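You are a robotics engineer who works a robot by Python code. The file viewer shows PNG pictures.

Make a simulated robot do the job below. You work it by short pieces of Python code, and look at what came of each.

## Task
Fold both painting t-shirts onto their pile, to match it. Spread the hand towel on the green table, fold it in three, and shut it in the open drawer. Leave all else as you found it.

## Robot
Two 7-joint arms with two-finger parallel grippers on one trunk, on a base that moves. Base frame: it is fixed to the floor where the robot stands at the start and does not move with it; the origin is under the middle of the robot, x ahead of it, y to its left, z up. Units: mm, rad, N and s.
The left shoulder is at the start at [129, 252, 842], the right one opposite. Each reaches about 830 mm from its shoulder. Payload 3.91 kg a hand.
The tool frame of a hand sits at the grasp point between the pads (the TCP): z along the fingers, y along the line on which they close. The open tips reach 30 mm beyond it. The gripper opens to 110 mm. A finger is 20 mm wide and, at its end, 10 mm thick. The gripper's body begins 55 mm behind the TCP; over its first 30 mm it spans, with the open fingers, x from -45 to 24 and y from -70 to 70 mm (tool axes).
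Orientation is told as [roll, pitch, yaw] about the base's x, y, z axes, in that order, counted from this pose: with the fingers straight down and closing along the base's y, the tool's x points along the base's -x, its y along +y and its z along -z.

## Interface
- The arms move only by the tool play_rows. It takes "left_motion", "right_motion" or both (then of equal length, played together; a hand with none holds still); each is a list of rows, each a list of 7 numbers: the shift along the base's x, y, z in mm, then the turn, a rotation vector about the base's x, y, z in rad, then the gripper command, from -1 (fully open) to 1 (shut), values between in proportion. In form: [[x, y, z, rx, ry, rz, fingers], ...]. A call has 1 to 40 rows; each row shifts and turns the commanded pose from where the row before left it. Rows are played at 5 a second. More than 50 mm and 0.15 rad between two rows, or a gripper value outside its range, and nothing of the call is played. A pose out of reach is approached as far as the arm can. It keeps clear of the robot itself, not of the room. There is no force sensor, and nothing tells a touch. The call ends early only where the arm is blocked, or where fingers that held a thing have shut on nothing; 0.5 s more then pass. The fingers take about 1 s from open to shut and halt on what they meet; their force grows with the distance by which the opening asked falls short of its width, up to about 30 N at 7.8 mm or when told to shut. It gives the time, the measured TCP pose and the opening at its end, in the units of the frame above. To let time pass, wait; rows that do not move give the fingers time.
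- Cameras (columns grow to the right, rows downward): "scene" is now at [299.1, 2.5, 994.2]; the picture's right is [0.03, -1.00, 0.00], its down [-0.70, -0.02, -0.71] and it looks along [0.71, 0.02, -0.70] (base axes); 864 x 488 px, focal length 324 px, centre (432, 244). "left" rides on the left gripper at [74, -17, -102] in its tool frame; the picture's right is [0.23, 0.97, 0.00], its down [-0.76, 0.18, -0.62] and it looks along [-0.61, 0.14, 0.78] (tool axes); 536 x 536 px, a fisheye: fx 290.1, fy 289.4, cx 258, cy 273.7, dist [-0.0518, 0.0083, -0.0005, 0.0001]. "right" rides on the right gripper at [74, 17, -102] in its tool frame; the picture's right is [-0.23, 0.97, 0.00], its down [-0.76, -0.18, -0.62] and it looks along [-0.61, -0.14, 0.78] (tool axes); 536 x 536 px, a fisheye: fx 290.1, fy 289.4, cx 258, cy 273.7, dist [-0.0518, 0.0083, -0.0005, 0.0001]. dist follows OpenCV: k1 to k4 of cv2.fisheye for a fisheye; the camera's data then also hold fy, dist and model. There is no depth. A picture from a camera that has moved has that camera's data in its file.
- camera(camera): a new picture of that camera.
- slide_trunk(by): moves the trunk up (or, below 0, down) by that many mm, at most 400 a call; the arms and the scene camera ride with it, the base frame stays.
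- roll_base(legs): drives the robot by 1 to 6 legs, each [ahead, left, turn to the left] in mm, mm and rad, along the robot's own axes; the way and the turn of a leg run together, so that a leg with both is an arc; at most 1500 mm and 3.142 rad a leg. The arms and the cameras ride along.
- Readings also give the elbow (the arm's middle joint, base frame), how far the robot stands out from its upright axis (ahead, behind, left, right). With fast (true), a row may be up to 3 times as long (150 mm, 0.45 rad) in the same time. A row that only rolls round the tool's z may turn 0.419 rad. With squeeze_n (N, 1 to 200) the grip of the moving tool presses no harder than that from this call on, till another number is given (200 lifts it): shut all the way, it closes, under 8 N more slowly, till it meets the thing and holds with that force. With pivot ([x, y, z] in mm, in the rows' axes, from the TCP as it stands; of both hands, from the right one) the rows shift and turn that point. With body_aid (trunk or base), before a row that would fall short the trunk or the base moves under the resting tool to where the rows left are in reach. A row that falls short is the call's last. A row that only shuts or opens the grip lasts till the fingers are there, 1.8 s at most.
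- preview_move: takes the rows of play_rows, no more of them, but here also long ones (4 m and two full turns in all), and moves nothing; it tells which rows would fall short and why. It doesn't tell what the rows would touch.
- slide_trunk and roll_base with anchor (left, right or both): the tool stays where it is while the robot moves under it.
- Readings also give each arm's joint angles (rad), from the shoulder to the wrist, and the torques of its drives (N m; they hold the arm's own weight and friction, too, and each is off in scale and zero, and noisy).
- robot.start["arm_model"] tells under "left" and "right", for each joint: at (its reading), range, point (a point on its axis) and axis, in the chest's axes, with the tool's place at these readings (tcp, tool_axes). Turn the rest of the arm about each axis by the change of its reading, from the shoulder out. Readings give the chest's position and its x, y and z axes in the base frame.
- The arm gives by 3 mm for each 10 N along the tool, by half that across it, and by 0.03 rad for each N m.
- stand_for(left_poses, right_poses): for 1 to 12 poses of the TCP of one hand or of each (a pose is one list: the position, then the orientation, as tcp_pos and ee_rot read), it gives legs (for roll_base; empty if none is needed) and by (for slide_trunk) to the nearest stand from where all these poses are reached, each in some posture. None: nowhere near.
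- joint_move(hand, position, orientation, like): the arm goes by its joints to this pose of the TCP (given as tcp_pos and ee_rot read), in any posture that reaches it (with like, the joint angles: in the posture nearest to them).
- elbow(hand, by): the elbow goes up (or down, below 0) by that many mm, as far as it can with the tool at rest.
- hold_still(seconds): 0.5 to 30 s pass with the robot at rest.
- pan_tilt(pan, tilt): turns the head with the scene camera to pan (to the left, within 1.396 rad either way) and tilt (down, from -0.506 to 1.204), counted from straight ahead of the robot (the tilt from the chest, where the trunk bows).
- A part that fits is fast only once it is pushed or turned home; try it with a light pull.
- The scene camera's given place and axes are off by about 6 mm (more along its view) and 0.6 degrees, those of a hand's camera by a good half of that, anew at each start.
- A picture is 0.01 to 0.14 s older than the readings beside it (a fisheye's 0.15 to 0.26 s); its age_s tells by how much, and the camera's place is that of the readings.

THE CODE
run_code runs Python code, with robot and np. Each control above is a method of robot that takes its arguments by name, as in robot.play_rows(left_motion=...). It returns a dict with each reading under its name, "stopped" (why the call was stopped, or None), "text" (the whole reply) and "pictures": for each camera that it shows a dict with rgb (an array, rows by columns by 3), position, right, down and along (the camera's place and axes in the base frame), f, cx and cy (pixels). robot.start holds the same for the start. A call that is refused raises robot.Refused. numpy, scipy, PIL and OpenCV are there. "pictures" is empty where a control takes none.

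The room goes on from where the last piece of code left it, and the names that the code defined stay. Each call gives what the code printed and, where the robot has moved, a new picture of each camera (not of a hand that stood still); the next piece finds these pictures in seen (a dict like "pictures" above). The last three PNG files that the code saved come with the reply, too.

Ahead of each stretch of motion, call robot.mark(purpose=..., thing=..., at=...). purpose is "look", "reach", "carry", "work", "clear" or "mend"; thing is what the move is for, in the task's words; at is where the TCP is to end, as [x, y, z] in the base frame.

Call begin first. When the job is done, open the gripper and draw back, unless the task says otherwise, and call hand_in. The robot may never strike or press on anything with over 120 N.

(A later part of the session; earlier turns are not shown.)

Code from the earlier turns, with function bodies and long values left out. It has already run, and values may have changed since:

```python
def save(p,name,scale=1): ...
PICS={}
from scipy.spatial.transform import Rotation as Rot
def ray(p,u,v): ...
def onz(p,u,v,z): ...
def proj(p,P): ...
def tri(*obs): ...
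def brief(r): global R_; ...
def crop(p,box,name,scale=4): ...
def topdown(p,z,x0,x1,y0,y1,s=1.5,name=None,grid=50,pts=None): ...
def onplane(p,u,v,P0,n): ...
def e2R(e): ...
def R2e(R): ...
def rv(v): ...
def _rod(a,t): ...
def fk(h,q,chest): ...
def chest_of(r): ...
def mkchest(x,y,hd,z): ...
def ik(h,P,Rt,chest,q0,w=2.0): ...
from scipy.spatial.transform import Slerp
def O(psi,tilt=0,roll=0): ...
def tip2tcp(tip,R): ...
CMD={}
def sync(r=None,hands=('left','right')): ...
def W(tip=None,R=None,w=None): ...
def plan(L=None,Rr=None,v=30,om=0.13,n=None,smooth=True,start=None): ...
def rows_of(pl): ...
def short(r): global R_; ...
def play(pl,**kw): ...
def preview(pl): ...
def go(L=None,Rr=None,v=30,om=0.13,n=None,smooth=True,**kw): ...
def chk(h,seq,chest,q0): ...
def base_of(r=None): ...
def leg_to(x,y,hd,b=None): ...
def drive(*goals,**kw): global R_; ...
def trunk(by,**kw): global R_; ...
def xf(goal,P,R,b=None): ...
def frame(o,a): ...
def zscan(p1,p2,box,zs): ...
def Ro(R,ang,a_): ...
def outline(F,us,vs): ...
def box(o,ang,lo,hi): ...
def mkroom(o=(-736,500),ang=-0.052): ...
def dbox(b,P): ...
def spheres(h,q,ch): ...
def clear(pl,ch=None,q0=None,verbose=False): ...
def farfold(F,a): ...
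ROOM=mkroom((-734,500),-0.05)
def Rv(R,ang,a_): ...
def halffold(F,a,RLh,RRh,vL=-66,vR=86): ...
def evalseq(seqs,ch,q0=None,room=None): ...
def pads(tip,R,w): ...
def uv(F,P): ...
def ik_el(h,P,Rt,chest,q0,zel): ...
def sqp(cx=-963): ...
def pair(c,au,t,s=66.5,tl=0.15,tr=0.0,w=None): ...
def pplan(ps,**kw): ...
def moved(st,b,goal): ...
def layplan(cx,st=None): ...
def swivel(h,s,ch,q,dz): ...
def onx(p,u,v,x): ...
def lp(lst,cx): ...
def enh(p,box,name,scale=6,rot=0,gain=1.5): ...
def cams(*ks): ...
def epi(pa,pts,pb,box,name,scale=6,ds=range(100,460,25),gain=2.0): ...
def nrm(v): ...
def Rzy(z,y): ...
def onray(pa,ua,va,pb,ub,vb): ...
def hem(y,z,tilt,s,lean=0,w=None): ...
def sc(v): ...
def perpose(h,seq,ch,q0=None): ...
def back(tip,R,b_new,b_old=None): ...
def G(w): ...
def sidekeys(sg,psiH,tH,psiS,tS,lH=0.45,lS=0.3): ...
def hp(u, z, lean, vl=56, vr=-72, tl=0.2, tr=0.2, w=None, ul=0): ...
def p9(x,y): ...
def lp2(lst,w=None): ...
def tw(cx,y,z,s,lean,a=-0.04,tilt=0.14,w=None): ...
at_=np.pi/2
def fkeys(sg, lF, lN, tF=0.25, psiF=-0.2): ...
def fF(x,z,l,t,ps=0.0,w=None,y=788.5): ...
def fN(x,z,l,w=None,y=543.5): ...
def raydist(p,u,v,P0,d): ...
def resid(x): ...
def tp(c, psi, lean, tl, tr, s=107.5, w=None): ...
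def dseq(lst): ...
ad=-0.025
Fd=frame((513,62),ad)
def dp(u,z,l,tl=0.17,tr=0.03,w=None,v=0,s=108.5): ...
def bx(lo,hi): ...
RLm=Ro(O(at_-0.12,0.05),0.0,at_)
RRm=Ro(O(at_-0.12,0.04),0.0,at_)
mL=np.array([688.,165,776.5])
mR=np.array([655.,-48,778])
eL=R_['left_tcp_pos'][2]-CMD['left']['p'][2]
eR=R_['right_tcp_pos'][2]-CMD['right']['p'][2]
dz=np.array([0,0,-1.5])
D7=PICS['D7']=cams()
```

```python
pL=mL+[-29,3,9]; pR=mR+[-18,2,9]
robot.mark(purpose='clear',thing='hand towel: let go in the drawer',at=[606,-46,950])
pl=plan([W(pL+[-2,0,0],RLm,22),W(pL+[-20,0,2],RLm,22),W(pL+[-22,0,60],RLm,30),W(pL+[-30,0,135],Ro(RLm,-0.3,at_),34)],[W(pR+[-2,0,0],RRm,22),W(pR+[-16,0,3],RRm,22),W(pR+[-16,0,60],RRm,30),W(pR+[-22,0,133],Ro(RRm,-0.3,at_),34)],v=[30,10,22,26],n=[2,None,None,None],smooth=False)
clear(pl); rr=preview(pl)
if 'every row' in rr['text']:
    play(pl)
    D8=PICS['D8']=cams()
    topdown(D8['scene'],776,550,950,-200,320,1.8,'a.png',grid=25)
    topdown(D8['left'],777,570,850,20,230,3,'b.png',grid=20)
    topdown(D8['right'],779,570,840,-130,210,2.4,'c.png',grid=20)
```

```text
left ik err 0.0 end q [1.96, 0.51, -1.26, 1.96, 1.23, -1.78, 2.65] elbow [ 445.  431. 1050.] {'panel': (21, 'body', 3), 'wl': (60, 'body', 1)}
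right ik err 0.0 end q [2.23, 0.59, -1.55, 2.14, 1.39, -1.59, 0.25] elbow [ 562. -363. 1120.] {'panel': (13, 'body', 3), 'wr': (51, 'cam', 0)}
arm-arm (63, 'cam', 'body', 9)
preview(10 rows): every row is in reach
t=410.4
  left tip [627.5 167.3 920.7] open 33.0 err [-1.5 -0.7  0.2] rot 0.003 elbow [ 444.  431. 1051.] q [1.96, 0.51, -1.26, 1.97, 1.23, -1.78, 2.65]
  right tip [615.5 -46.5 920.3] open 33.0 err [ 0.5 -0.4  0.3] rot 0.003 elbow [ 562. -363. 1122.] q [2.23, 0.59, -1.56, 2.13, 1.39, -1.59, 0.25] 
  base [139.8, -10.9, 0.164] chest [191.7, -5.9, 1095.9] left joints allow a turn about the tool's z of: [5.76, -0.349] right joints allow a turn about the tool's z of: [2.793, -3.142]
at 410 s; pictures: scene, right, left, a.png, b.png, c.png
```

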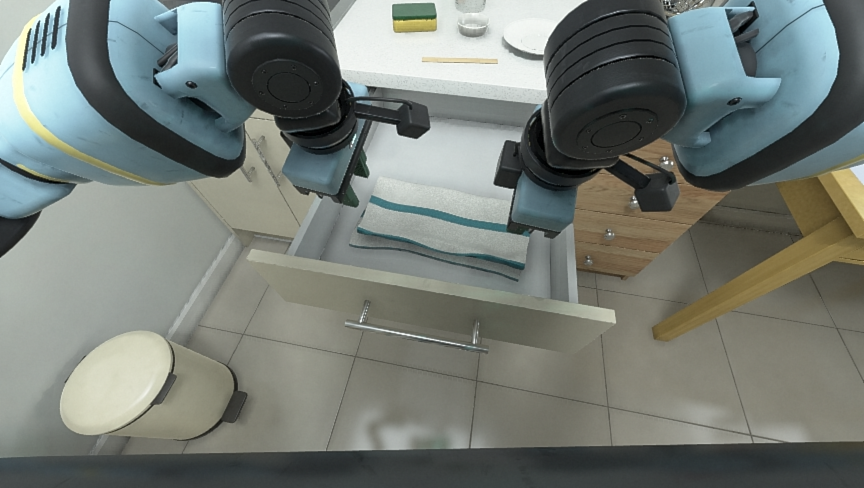

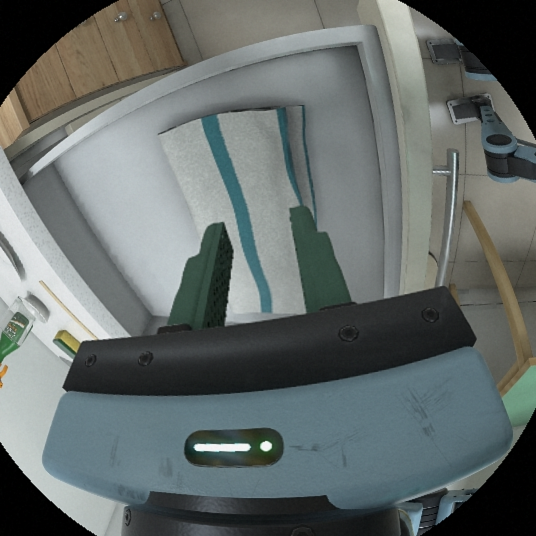

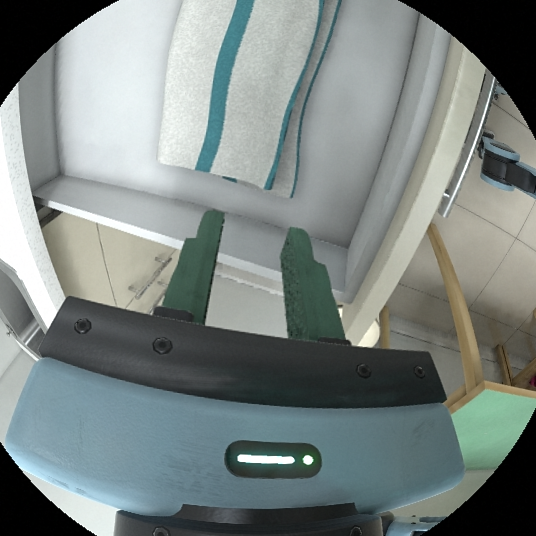

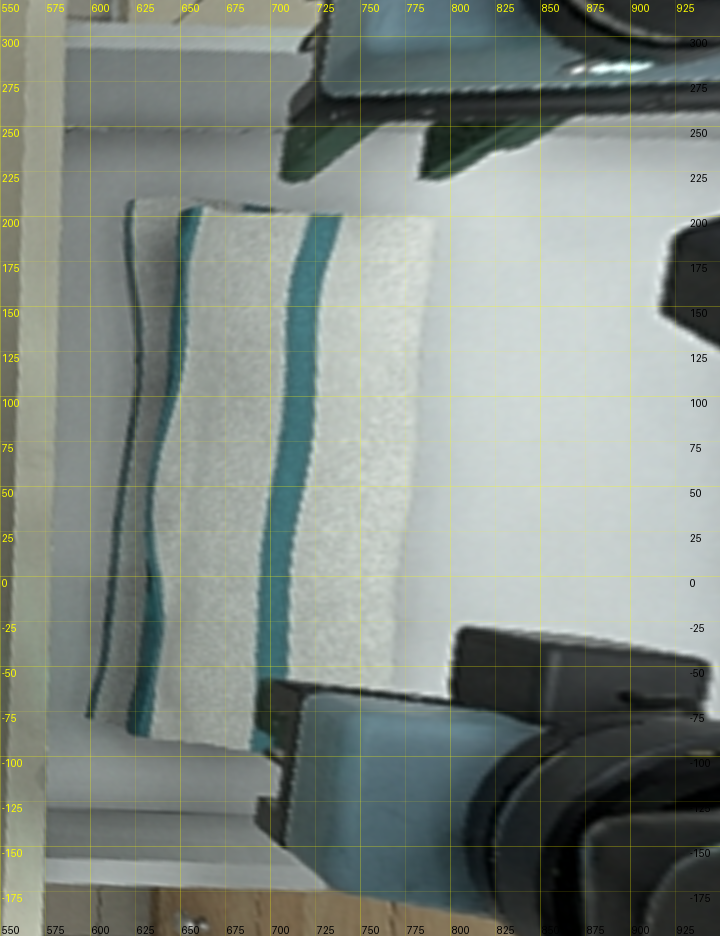

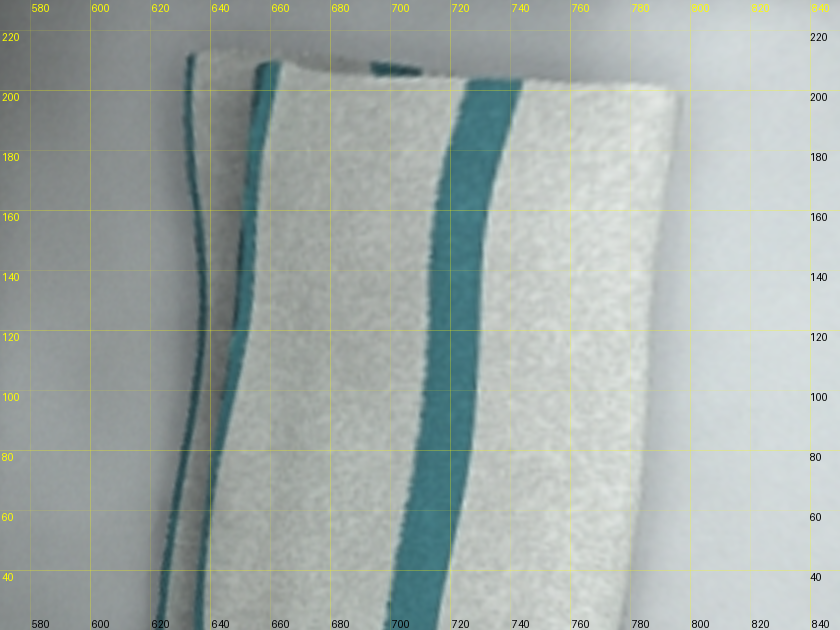

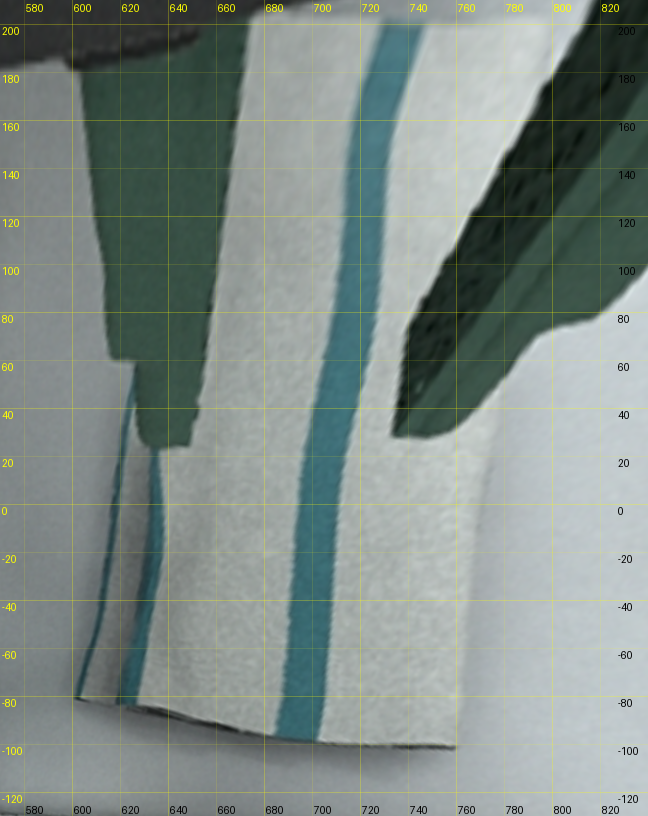

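```python
E0=cams('scene','left','right')
from PIL import Image
print(type(E0))
for k in ('scene','left','right'):
    p=E0[k]
    im=Image.fromarray(p['rgb']); im=im.resize((im.width*2,im.height*2),Image.LANCZOS); im.save(f'/tmp/E0_{k}.png')
print(R_['text'])
```

```text
<class 'dict'>
time: 410.4
left_tcp_pos: [618.5, 165.8, 949.3]
left_ee_rot: [-0.297, -0.082, 1.473]
left_opening: 33.0
left_joint angles: [1.962, 0.513, -1.264, 1.965, 1.23, -1.782, 2.653]
left_joint torques: [16.82, 0.8, 6.96, 2.32, -0.21, -0.12, -0.2]
left_elbow: [443.9, 430.8, 1051.3]
right_tcp_pos: [606.5, -47.6, 948.9]
right_ee_rot: [-0.299, -0.072, 1.466]
right_opening: 33.0
right_joint angles: [2.229, 0.588, -1.557, 2.135, 1.393, -1.588, 0.248]
right_joint torques: [15.36, 0.72, 9.03, 0.03, -0.5, 0.19, -0.15]
right_elbow: [562.0, -363.0, 1122.0]
left joints allow a turn about the tool's z of: [5.76, -0.349]
right joints allow a turn about the tool's z of: [2.793, -3.142]
trunk travel left (down, up): [-350.0, 165.0]
robot x, y, heading: [139.8, -10.9, 0.164]
stands out: [540.0, 310.0, 460.0, 470.0]
chest position: [191.7, -5.9, 1095.9]
chest axes: [[0.8483, 0.1373, -0.5114], [-0.1598, 0.9872, 0.0], [0.5048, 0.0817, 0.8593]]
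head pan, tilt: [0.0, 0.979]
at 410 s; pictures: E0_scene.png, E0_left.png, E0_right.png
```

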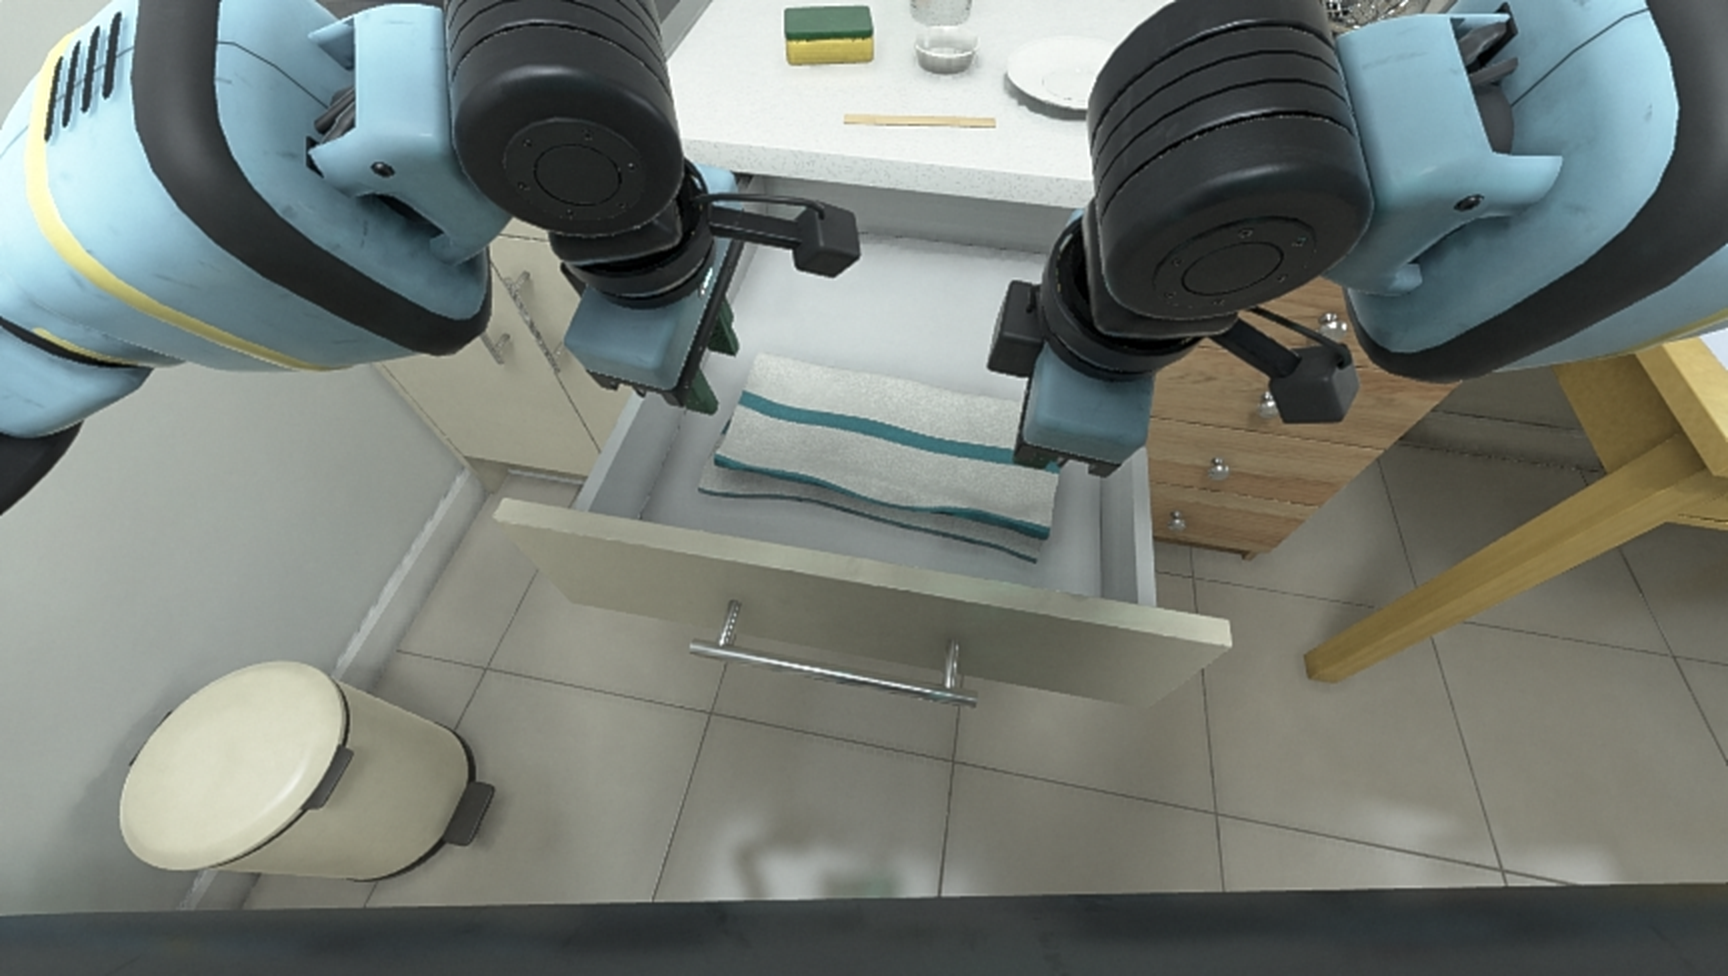

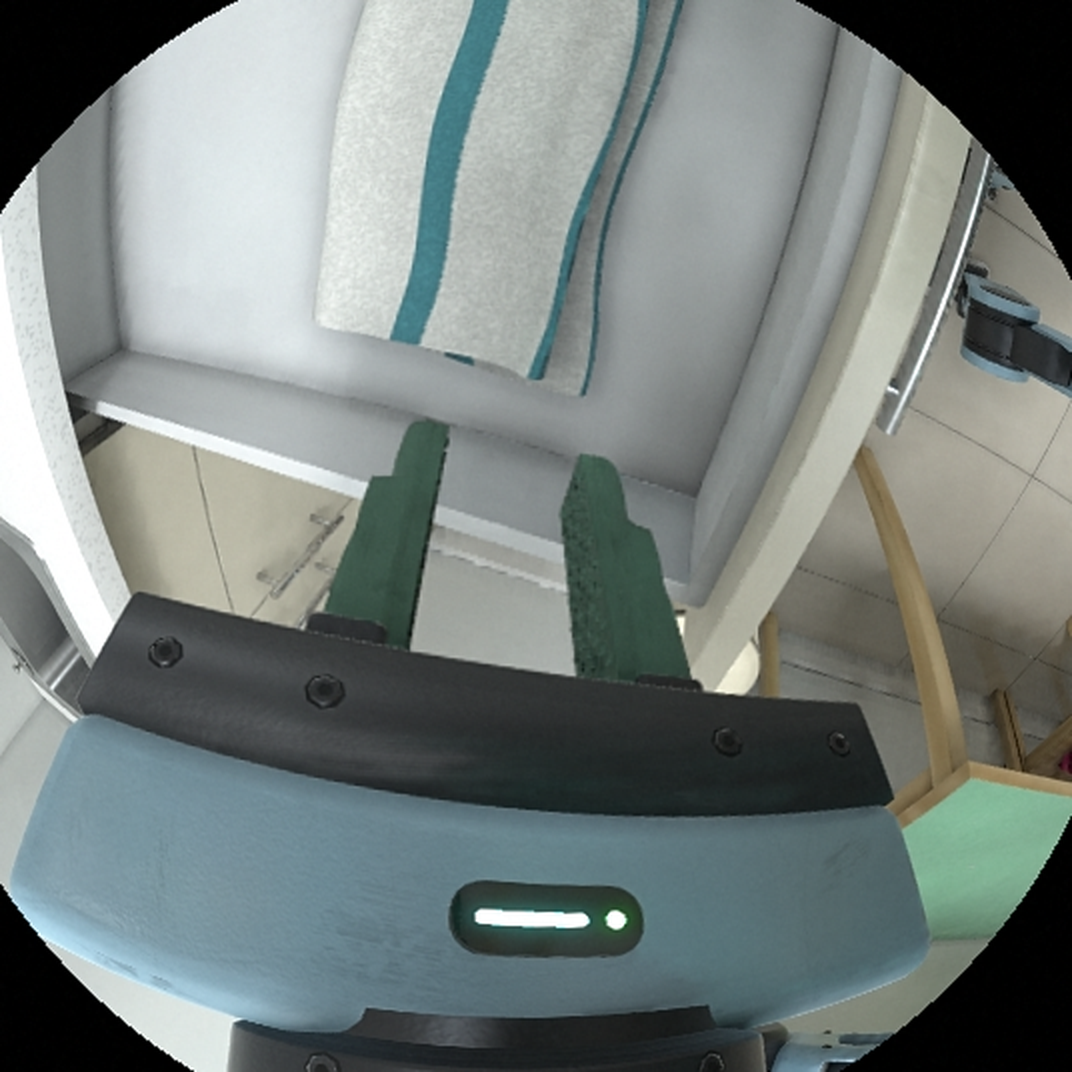

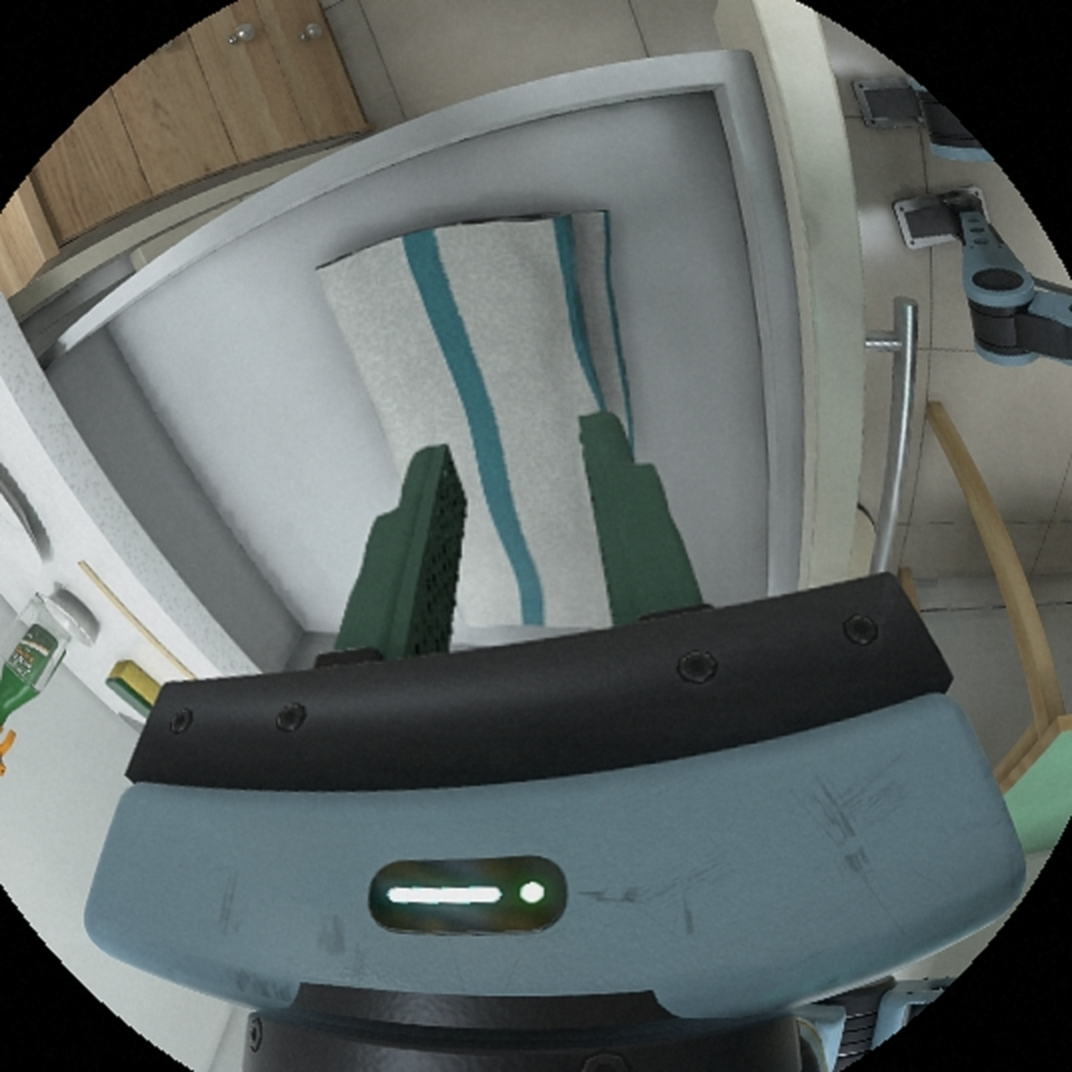

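```python
PICS['E0']=E0
sc=E0['scene']
# points seen in the scene picture
for nm,(u,v),z in [('panel TL outer',(494,517),870),('panel TR outer',(1230,646),870),('panel TL inner',(503,499),870),('panel TR inner',(1228,621),870),('counter top edge a',(690,141),903),('counter top edge b',(1090,181),903),('counter bot a',(750,173),872),('counter bot b',(1085,209),872)]:
    P=onz(sc,u/2,v/2,z); print(nm,np.round(P),np.round(uv(Fd,P)))
ch=chest_of(R_)
p,R,pts=fk('right',np.array(R_['right_joint angles']),ch); print('R shoulder',pts[1])
def Rpush(t,yaw=0.0): return rv([0,0,ad+yaw])@Ro(O(np.pi/2,0.0),-t,np.pi/2)
print(np.round(Rpush(0.5),2)); print(np.round(CMD['right']['R'],2))
for v0 in (0,-40):
  for yaw in (0,0.2,0.35):
    for t0,t1 in ((0.5,1.0),(0.6,1.1),(0.7,1.2)):
        seq=[(Fd(-25,v0,900),Rpush(t0,yaw))]+[(Fd(-25+f*465,v0,830),Rpush(t0+(t1-t0)*f,yaw)) for f in np.linspace(0,1,8)]
        e,m,c,a,qs=evalseq({'right':seq},ch,room={'x':ROOM['wall']})
        print(v0,yaw,t0,t1,'err',e,'marg',m,np.round(qs['right'][1],2),np.round(qs['right'][-1],2))
enh(E0['scene'],(170,80,400,270),'/tmp/a.png',scale=6,gain=1.2)
enh(E0['left'],(10,160,240,340),'/tmp/b.png',scale=6,gain=1.1)
```

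```text
panel TL outer [522. 297. 870.] [  3. 235.]
panel TR outer [ 508. -173.  870.] [   1. -235.]
panel TL inner [536. 297. 870.] [ 17. 236.]
panel TR inner [ 524. -174.  870.] [  17. -236.]
counter top edge a [936. 286. 903.] [418. 235.]
counter top edge b [929. -96. 903.] [ 419. -147.]
counter bot a [943. 232. 872.] [425. 181.]
counter bot b [ 934. -100.  872.] [ 425. -152.]
R shoulder [ 248.9 -251.9 1085.7]
[[-0.  -0.9  0.5]
 [-1.   0.  -0. ]
 [-0.  -0.5 -0.9]]
[[-0.1 -0.9  0.3]
 [-1.   0.1  0. ]
 [-0.1 -0.3 -0.9]]
0 0 0.5 1.0 err 0.0 marg 0.21 [ 2.1 -0.  -1.8  2.2  1.1 -1.7  0.8] [ 2.  -0.1 -2.   0.7  0.8 -0.8 -0. ]
0 0 0.6 1.1 err 0.0 marg 0.15 [ 2.1 -0.1 -1.9  2.2  1.1 -1.8  0.9] [ 2.  -0.1 -2.1  0.8  0.6 -0.9  0.2]
0 0 0.7 1.2 err 0.0 marg 0.08 [ 2.1 -0.1 -1.9  2.2  1.  -1.9  0.9] [ 2.  -0.1 -2.2  0.8  0.5 -0.9  0.3]
0 0.2 0.5 1.0 err 0.0 marg 0.24 [ 2.1  0.1 -1.8  2.2  1.  -1.7  0.6] [ 2.   0.1 -2.   0.9  0.7 -0.7 -0.1]
0 0.2 0.6 1.1 err 0.0 marg 0.21 [ 2.1  0.  -1.9  2.3  0.9 -1.7  0.7] [ 2.   0.1 -2.1  0.9  0.5 -0.7  0.1]
0 0.2 0.7 1.2 err 0.0 marg 0.15 [ 2.1 -0.  -1.9  2.3  0.9 -1.8  0.8] [ 2.   0.1 -2.2  1.   0.3 -0.7  0.4]
0 0.35 0.5 1.0 err 0.0 marg 0.2 [ 2.1  0.1 -1.8  2.3  1.  -1.6  0.5] [ 2.   0.1 -1.9  0.9  0.7 -0.6 -0.2]
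0 0.35 0.6 1.1 err 0.0 marg 0.15 [ 2.1  0.1 -1.9  2.3  0.9 -1.7  0.6] [ 2.   0.2 -2.   1.   0.4 -0.6  0.1]
0 0.35 0.7 1.2 err 0.0 marg 0.12 [ 2.1  0.  -1.9  2.4  0.8 -1.7  0.6] [ 2.   0.2 -2.1  1.   0.2 -0.6  0.3]
-40 0 0.5 1.0 err 0.0 marg 0.18 [ 2.1  0.1 -1.8  2.3  1.1 -1.8  0.8] [ 2.1  0.1 -2.   0.9  0.7 -0.9  0.1]
-40 0 0.6 1.1 err 0.0 marg 0.13 [ 2.1  0.  -1.9  2.3  1.  -1.8  0.9] [ 2.1  0.1 -2.1  1.   0.6 -0.9  0.2]
-40 0 0.7 1.2 err 0.0 marg 0.05 [ 2.1 -0.  -1.9  2.3  1.  -1.9  1. ] [ 2.1  0.1 -2.2  1.   0.5 -0.9  0.4]
-40 0.2 0.5 1.0 err 0.0 marg 0.12 [ 2.1  0.2 -1.8  2.4  1.  -1.7  0.7] [ 2.1  0.2 -2.   1.   0.6 -0.7 -0.1]
-40 0.2 0.6 1.1 err 0.0 marg 0.08 [ 2.1  0.1 -1.9  2.4  0.9 -1.8  0.7] [ 2.1  0.2 -2.1  1.1  0.4 -0.7  0.2]
-40 0.2 0.7 1.2 err 0.0 marg 0.05 [ 2.1  0.1 -1.9  2.4  0.8 -1.8  0.8] [ 2.1  0.2 -2.2  1.1  0.3 -0.8  0.4]
-40 0.35 0.5 1.0 err 0.0 marg 0.07 [ 2.1  0.2 -1.8  2.4  0.9 -1.6  0.5] [ 2.   0.3 -1.9  1.1  0.6 -0.6 -0.2]
-40 0.35 0.6 1.1 err 0.0 marg 0.03 [ 2.1  0.2 -1.9  2.5  0.8 -1.7  0.6] [ 2.   0.3 -2.   1.1  0.4 -0.6  0.1]
-40 0.35 0.7 1.2 err 10.3 marg 0.02 [ 2.1  0.1 -1.9  2.5  0.7 -1.8  0.7] [ 2.   0.3 -2.1  1.1  0.1 -0.6  0.3]
at 410 s; pictures: a.png, b.png
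```

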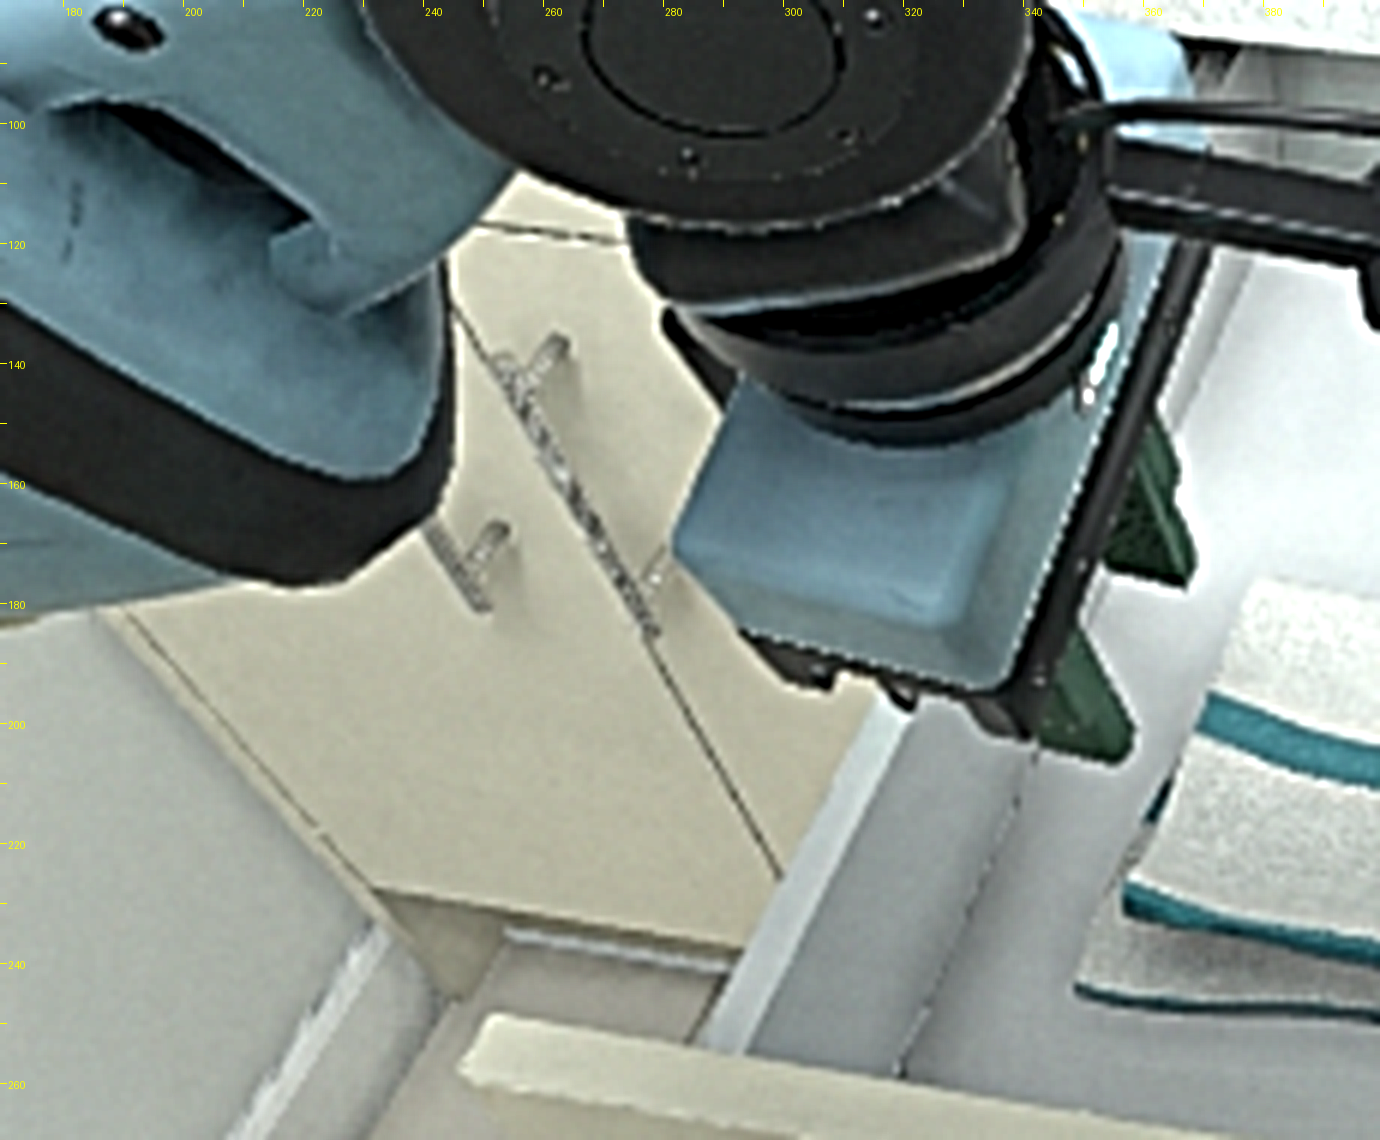

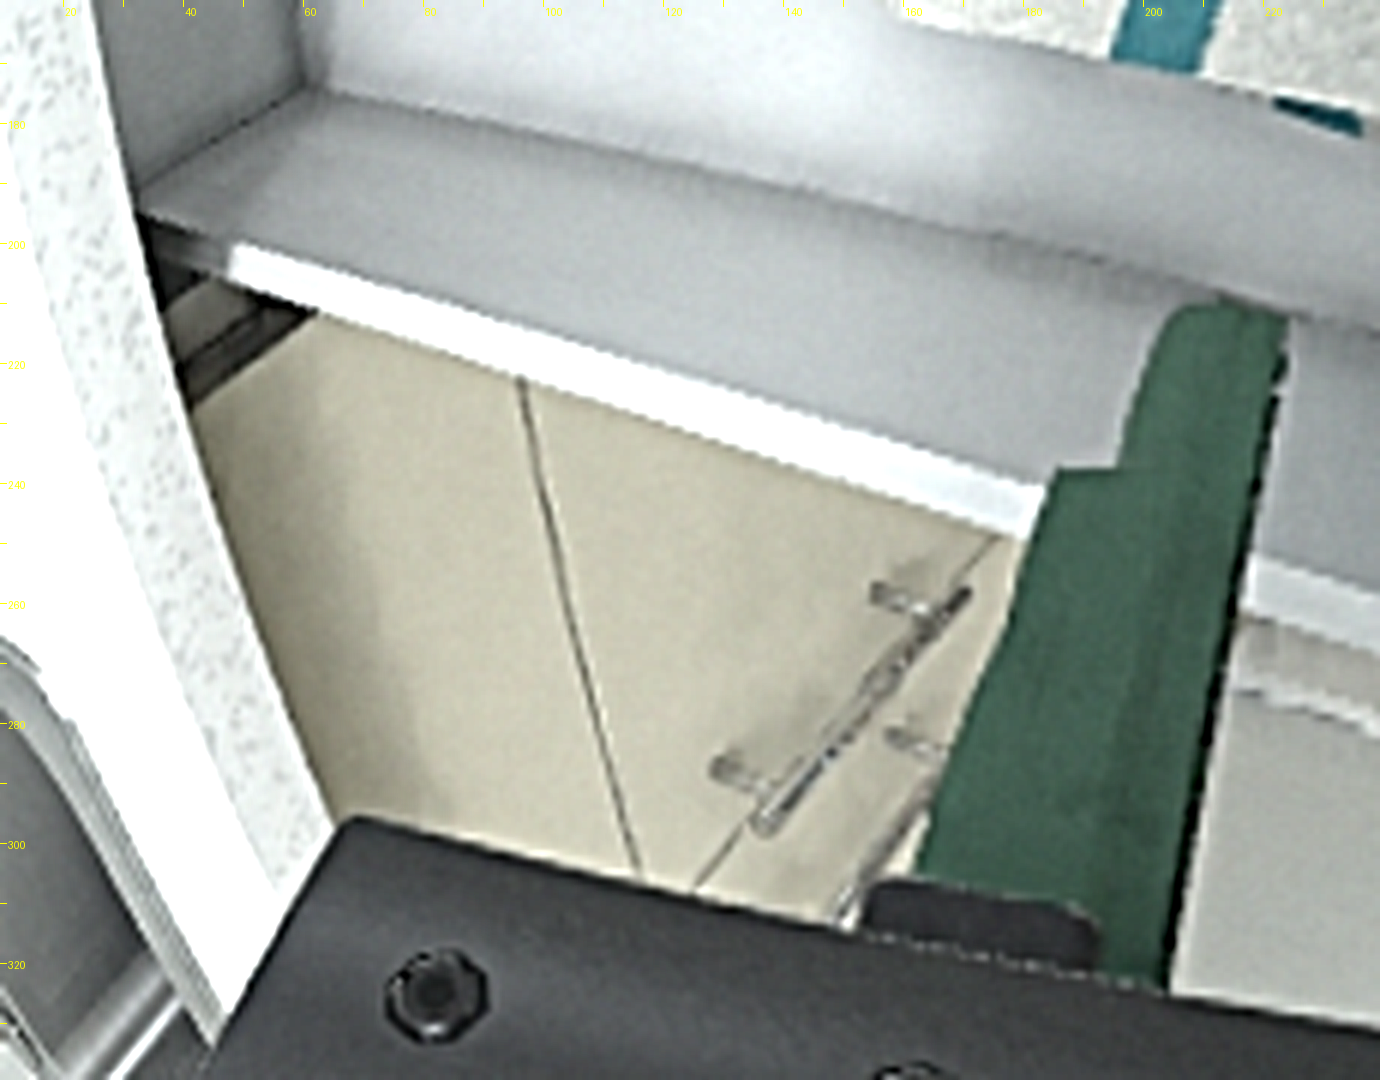

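```python
for a,b in [((262,137),(129.5,287)),((252,168),(158.5,282))]:
    X,e=tri((E0['scene'],*a),(E0['left'],*b)); print(np.round(X),np.round(e,1),np.round(uv(Fd,X)))
yaw=0.15; v0=0; zp=830
t0,t1=0.55,1.1
# reach
Rl=rv([0,0,0.0])@O(np.pi/2-0.9,0.25)
print('left now',np.round(CMD['left']['R'],2))
for psi in (1.45,1.0,0.6,0.3):
    for tip in [(470,330,960),(430,330,960),(450,380,950)]:
        Rl=Ro(O(psi,0.0),-0.35,np.pi/2)
        e,m,c,a,qs=evalseq({'left':[(np.array(tip,float),Rl)]},ch)
        print(psi,tip,e,m,c,np.round(qs['left'][0],2),np.round(fk('left',qs['left'][0],ch)[2][3]))
```

```text
[1027.  624.  639.] [2.6 2.6] [500. 575.]
[1033.  726.  500.] [2.5 2.5] [503. 677.]
left now [[-0.1 -0.9  0.3]
 [-1.   0.1  0.1]
 [-0.1 -0.3 -0.9]]
1.45 (470, 330, 960) 7.4 0.02 117 [ 2.   1.3 -1.1  2.5  1.6 -1.6  2.5] [ 229.  574. 1084.]
1.45 (430, 330, 960) 43.1 0.02 112 [ 1.9  1.4 -0.9  2.5  1.7 -1.7  2.4] [ 210.  577. 1084.]
1.45 (450, 380, 950) 5.9 0.02 110 [ 2.   1.6 -1.2  2.5  1.6 -1.5  2.2] [ 150.  579. 1094.]
1.0 (470, 330, 960) 7.4 0.02 117 [ 2.   1.3 -1.1  2.5  1.6 -1.6  2. ] [ 229.  574. 1084.]
1.0 (430, 330, 960) 43.1 0.02 112 [ 1.9  1.4 -0.9  2.5  1.7 -1.7  2. ] [ 211.  577. 1083.]
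1.0 (450, 380, 950) 5.9 0.02 110 [ 2.   1.6 -1.2  2.5  1.6 -1.5  1.8] [ 150.  579. 1094.]
0.6 (470, 330, 960) 7.4 0.02 117 [ 2.   1.3 -1.1  2.5  1.6 -1.6  1.6] [ 229.  574. 1084.]
0.6 (430, 330, 960) 43.1 0.02 112 [ 1.9  1.4 -0.9  2.5  1.7 -1.7  1.6] [ 211.  577. 1083.]
0.6 (450, 380, 950) 5.9 0.02 110 [ 2.   1.6 -1.2  2.5  1.6 -1.5  1.4] [ 150.  579. 1094.]
0.3 (470, 330, 960) 7.4 0.02 117 [ 2.   1.3 -1.1  2.5  1.6 -1.6  1.3] [ 229.  574. 1084.]
0.3 (430, 330, 960) 43.1 0.02 112 [ 1.9  1.4 -0.9  2.5  1.7 -1.7  1.3] [ 211.  577. 1082.]
0.3 (450, 380, 950) 5.9 0.02 110 [ 2.   1.6 -1.2  2.5  1.6 -1.5  1.1] [ 150.  579. 1094.]
at 410 s; pictures: none, as the robot has not moved
```

```python
def line_hit(p,a,b,q,c):
    n=np.cross(ray(p,*a),ray(p,*b)); o=np.array(p['position']); d=ray(q,*c); o2=np.array(q['position'])
    return o2+d*((o-o2)@n)/(d@n)
for k in E0: print(k,np.round(E0[k]['position']))
for c in [(25.5,160),(33,195),(41,227),(64,295)]:
    X=line_hit(E0['scene'],(375,86.5),(542.5,104.5),E0['left'],c); print('bottom edge',np.round(X),np.round(uv(Fd,X)))
enh(E0['scene'],(330,40,560,150),'/tmp/a.png',scale=6,gain=1.0)
enh(E0['right'],(0,110,170,350),'/tmp/b.png',scale=5,gain=1.0)
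enh(E0['left'],(0,70,120,370),'/tmp/c.png',scale=4,gain=0.9)
```

```text
scene [ 340.   18. 1238.]
left [ 598.   86. 1045.]
right [ 552. -123. 1036.]
bottom edge [924. 165. 882.] [409. 113.]
bottom edge [930. 215. 879.] [413. 163.]
bottom edge [923. 259. 884.] [405. 207.]
bottom edge [900. 358. 900.] [380. 306.]
at 410 s; pictures: a.png, b.png, c.png
```

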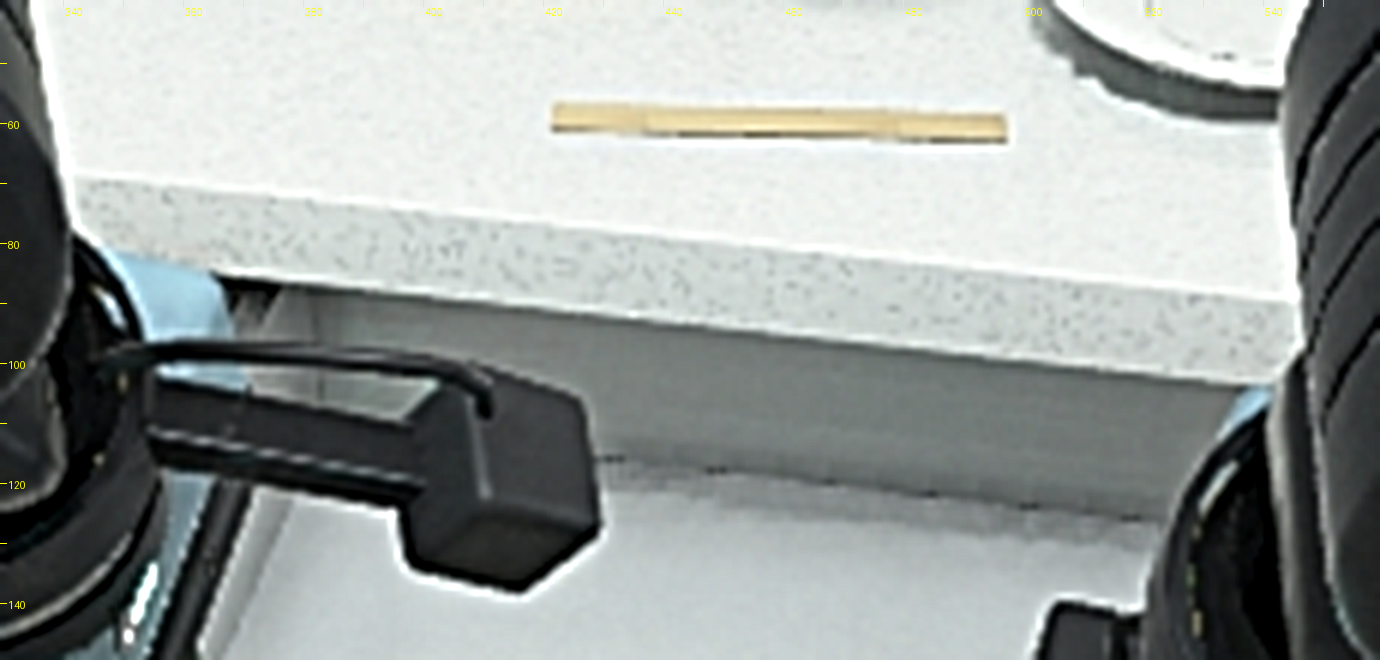

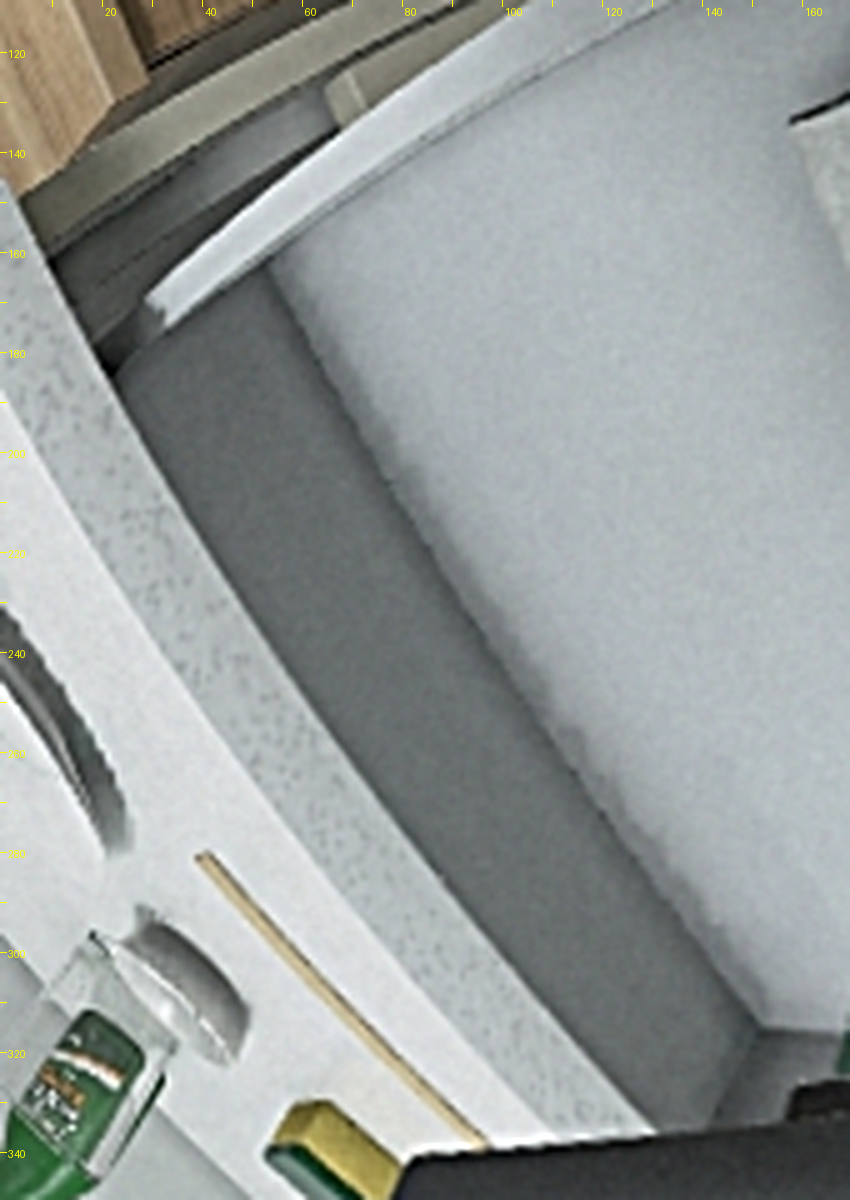

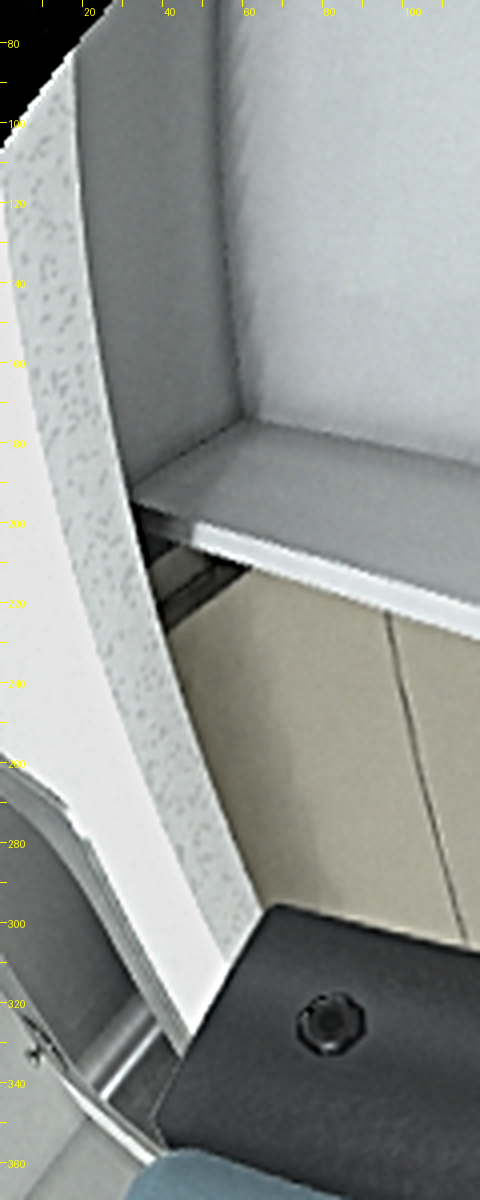

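```python
Ud=Fd(1,0,0)-Fd(0,0,0); Vd=Fd(0,1,0)-Fd(0,0,0)
def onv(p,u,v,v0):
    d=ray(p,u,v); o=np.array(p['position']); X=o+d*((Fd(0,v0,0)-o)@Vd)/(d@Vd); return np.round(np.r_[uv(Fd,X),X[2]])
def onu(p,u,v,u0):
    d=ray(p,u,v); o=np.array(p['position']); X=o+d*((Fd(u0,0,0)-o)@Ud)/(d@Ud); return np.round(np.r_[uv(Fd,X),X[2]])
L_,Rg=E0['left'],E0['right']
print('left neighbour edge',onv(L_,41.5,227,238),onv(L_,62,211.5,238))
print('lower drawer corner',onv(Rg,64,128,-235),onv(Rg,70,123.5,-235))
print('end panel inner edge',onv(Rg,10,161,-238),onv(Rg,60,127,-238))
print('back floor corner L',onv(L_,60,174,194),' R',onv(Rg,53,162,-196), 'R cam left corner',onv(Rg,152,315,194))
print('tri back corner L',[np.round(x) for x in tri((L_,60,174),(Rg,152,315))], uv(Fd,tri((L_,60,174),(Rg,152,315))[0]))
print('stick R end',tri((E0['scene'],497,61),(Rg,38.5,280)))
for u0 in (420,450,480,500):
    print(u0,'door top seam',onu(L_,96.5,223,u0),onu(L_,116,305,u0),onu(E0['scene'],250,117,u0),'| door bottom',onu(E0['scene'],232,228,u0),onu(E0['scene'],293,237,u0),'| mid seam',onu(E0['scene'],299,225,u0),onu(L_,125,307,u0),onu(L_,176,249,u0))
print('floor foot of the side panel',np.round(uv(Fd,onz(E0['scene'],245,246,0))))
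for k in PICS: 
    if k.startswith('D'): print(k,list(PICS[k].keys()) if 'rgb' not in PICS[k] else 'single', np.round(PICS[k]['scene']['position']) if 'scene' in PICS[k] else '')
```

```text
left neighbour edge [459. 238. 856.] [460. 238. 809.]
lower drawer corner [ 400. -235.  778.] [ 389. -235.  772.]
end panel inner edge [ 398. -238.  878.] [ 389. -238.  791.]
back floor corner L [504. 194. 769.]  R [ 322. -196.  868.] R cam left corner [525. 194. 759.]
tri back corner L [array([1059.,  256.,  747.]), array([2., 2.])] [540.7 207.8]
stick R end (array([1050.3,   -7.6,  892. ]), [4.482165268745725, 4.48216526874581])
420 door top seam [420. 274. 770.] [420. 474. 773.] [420. 506. 764.] | door bottom [420. 847. 236.] [420. 595. 242.] | mid seam [420. 539. 330.] [420. 504. 749.] [420. 507. 514.]
450 door top seam [450. 297. 745.] [450. 514. 749.] [450. 534. 740.] | door bottom [450. 893. 185.] [450. 627. 191.] | mid seam [450. 568. 284.] [450. 547. 723.] [450. 550. 467.]
480 door top seam [480. 319. 721.] [480. 554. 725.] [480. 562. 716.] | door bottom [480. 938. 134.] [480. 660. 141.] | mid seam [480. 598. 238.] [480. 590. 697.] [480. 593. 420.]
500 door top seam [500. 334. 704.] [500. 580. 709.] [500. 581. 700.] | door bottom [500. 968. 100.] [500. 681. 107.] | mid seam [500. 618. 207.] [500. 618. 679.] [500. 621. 388.]
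floor foot of the side panel [476. 946.]
D ['scene', 'left', 'right'] [-506.  276. 1377.]
D1 ['scene', 'left', 'right'] [ 340.   18. 1238.]
D2 ['scene', 'left', 'right'] [ 340.   18. 1238.]
D3 ['scene', 'left', 'right'] [ 340.   18. 1237.]
D4 ['scene', 'left', 'right'] [ 340.   18. 1238.]
D5 ['scene', 'left', 'right'] [ 340.   18. 1239.]
D6 ['scene', 'left', 'right'] [ 340.   18. 1239.]
D7 ['scene', 'left', 'right'] [ 340.   18. 1237.]
D8 ['scene', 'left', 'right'] [ 340.   18. 1238.]
at 410 s; pictures: none, as the robot has not moved
```

```python
yaw=0.12
Rl=O(-0.1,0.45)
Rr=[W(Fd(20,-55,927),Rpush(0.42,0.0),15),W(Fd(-34,-12,888),Rpush(0.5,yaw*0.7),0),W(Fd(-27,0,832),Rpush(0.55,yaw),0)]
Rm=Slerp([0,1],Rot.from_matrix([CMD['left']['R'],Rl]))
L=[W((615,270,945),Rm(0.36).as_matrix(),65),W((605,360,945),Rm(0.72).as_matrix(),95),W((600,400,940),Rl,110)]
pl1=plan(L,Rr,n=[5,5,4])
rr=preview(pl1); qe=clear(pl1)
st={h:dict(p=pl1[h][-1][0],R=pl1[h][-1][1],w=pl1[h][-1][2]) for h in pl1}
pl2=plan(None,[W(Fd(5,0,828),Rpush(0.58,yaw)),W(Fd(60,0,828),Rpush(0.68,yaw)),W(Fd(300,0,828),Rpush(1.1,yaw)),W(Fd(340,0,828),Rpush(1.17,yaw))],n=[4,4,12,4],start=st)
pl12={'right':pl1['right']+pl2['right'],'left':pl1['left']+[pl1['left'][-1]]*len(pl2['right'])}
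rr=preview(pl12)
ROOM_open=dict(ROOM)
for k in ('panel','wl','wr','dfloor'): ROOM.pop(k)
clear(pl12)
ROOM.update(ROOM_open)
for dz in (0,-100,-150,-200):
    b=base_of(); ch2=mkchest(*b,1096+dz)
    for v0 in (0,-30):
        seq=[(Fd(u,v0,828),Rpush(t,yaw)) for u,t in ((340,1.17),(420,1.3),(480,1.35),(520,1.35))]
        e,m,c,a,qs=evalseq({'right':seq},ch2,q0={'right':np.array([2,0.1,-2.1,1.3,0.5,-1,0.3])},room={'c':ROOM['counter']})
        print(dz,v0,e,m,c,np.round(qs['right'][0],2),np.round(qs['right'][-1],2))
```

```text
preview(14 rows): every row is in reach
left ik err 0.0 end q [1.95, 1.25, -1.22, 2.07, 1.39, -1.39, 0.56] elbow [ 249.  570. 1075.] {}
right ik err 0.0 end q [2.18, -0.01, -1.84, 2.24, 1.06, -1.7, 0.77] elbow [ 572. -168. 1102.] {'panel': (61, 'body', 13)}
arm-arm (72, 'cam', 'body', 0)
preview(38 rows): every row is in reach
left ik err 0.0 end q [1.95, 1.25, -1.22, 2.07, 1.39, -1.39, 0.56] elbow [ 249.  570. 1075.] {}
right ik err 0.0 end q [2.15, 0.12, -2.18, 1.43, 0.36, -1.15, 0.49] elbow [ 581. -215. 1082.] {}
arm-arm (72, 'cam', 'body', 0)
0 0 25.0 0.15 -36 [ 2.   0.2 -2.1  1.5  0.3 -1.2  0.5] [ 1.8 -0.2 -2.1  0.2  0.1 -0.4  0.4]
0 -30 10.1 0.15 -36 [ 2.1  0.2 -2.1  1.5  0.3 -1.2  0.5] [ 1.8 -0.1 -2.1  0.2  0.1 -0.4  0.4]
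-100 0 0.0 0.43 -36 [ 2.3  0.3 -2.   1.7  0.5 -1.3  0.3] [ 2.2  0.  -2.   0.8  0.3 -0.7  0.3]
-100 -30 0.0 0.51 -36 [ 2.4  0.3 -2.   1.8  0.4 -1.3  0.3] [ 2.2  0.1 -2.1  0.9  0.3 -0.8  0.3]
-150 0 0.0 0.48 -36 [ 2.5  0.3 -1.9  1.8  0.6 -1.3  0.3] [ 2.3  0.1 -2.   0.9  0.4 -0.8  0.2]
-150 -30 0.0 0.47 -36 [ 2.5  0.4 -1.9  1.8  0.5 -1.3  0.3] [ 2.3  0.2 -2.   1.1  0.3 -0.8  0.2]
-200 0 0.0 0.35 -36 [ 2.6  0.3 -1.9  1.8  0.6 -1.4  0.2] [ 2.5  0.2 -1.9  1.1  0.4 -0.9  0.1]
-200 -30 0.0 0.34 -36 [ 2.6  0.4 -1.9  1.9  0.6 -1.4  0.2] [ 2.5  0.2 -1.9  1.1  0.4 -0.9  0.1]
at 410 s; pictures: scene
```

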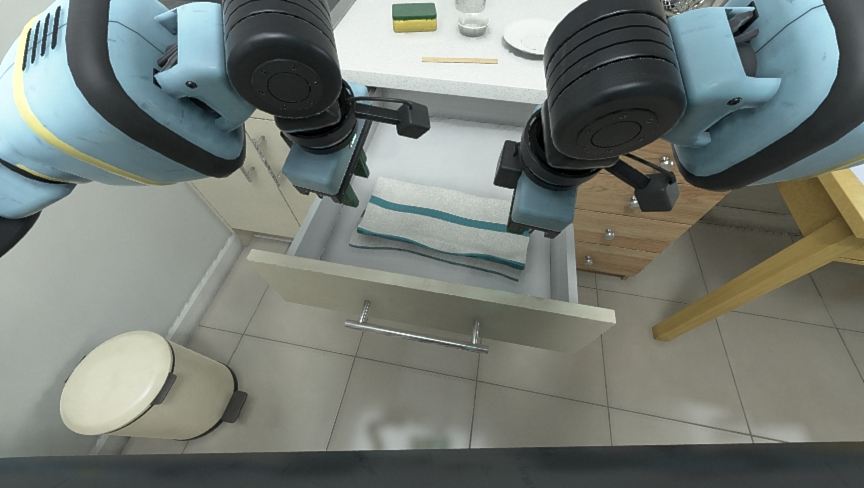

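```python
robot.mark(purpose="reach",thing="drawer",at=[float(x) for x in np.round(pl1['right'][-1][0])])
r=play(pl1)
E1=cams('scene','left','right'); PICS['E1']=E1
```

```text
t=414.3
  left tip [599.8 399.6 940.2] open 109.9 err [-0.2 -0.4  0.2] rot 0.003 elbow [ 249.  570. 1075.] q [1.96, 1.25, -1.22, 2.08, 1.39, -1.39, 0.56]
  right tip [485.8  62.9 832.1] open 0.0 err [-0.2  0.2  0.1] rot 0.001 elbow [ 570. -164. 1115.] q [2.23, -0.02, -1.87, 2.24, 1.09, -1.66, 0.8] 
  base [139.7, -10.9, 0.164] chest [191.8, -6.0, 1094.8] left joints allow a turn about the tool's z of: [3.491, -2.443] right joints allow a turn about the tool's z of: [2.443, -2.269]
at 414 s; pictures: scene, right, left
```

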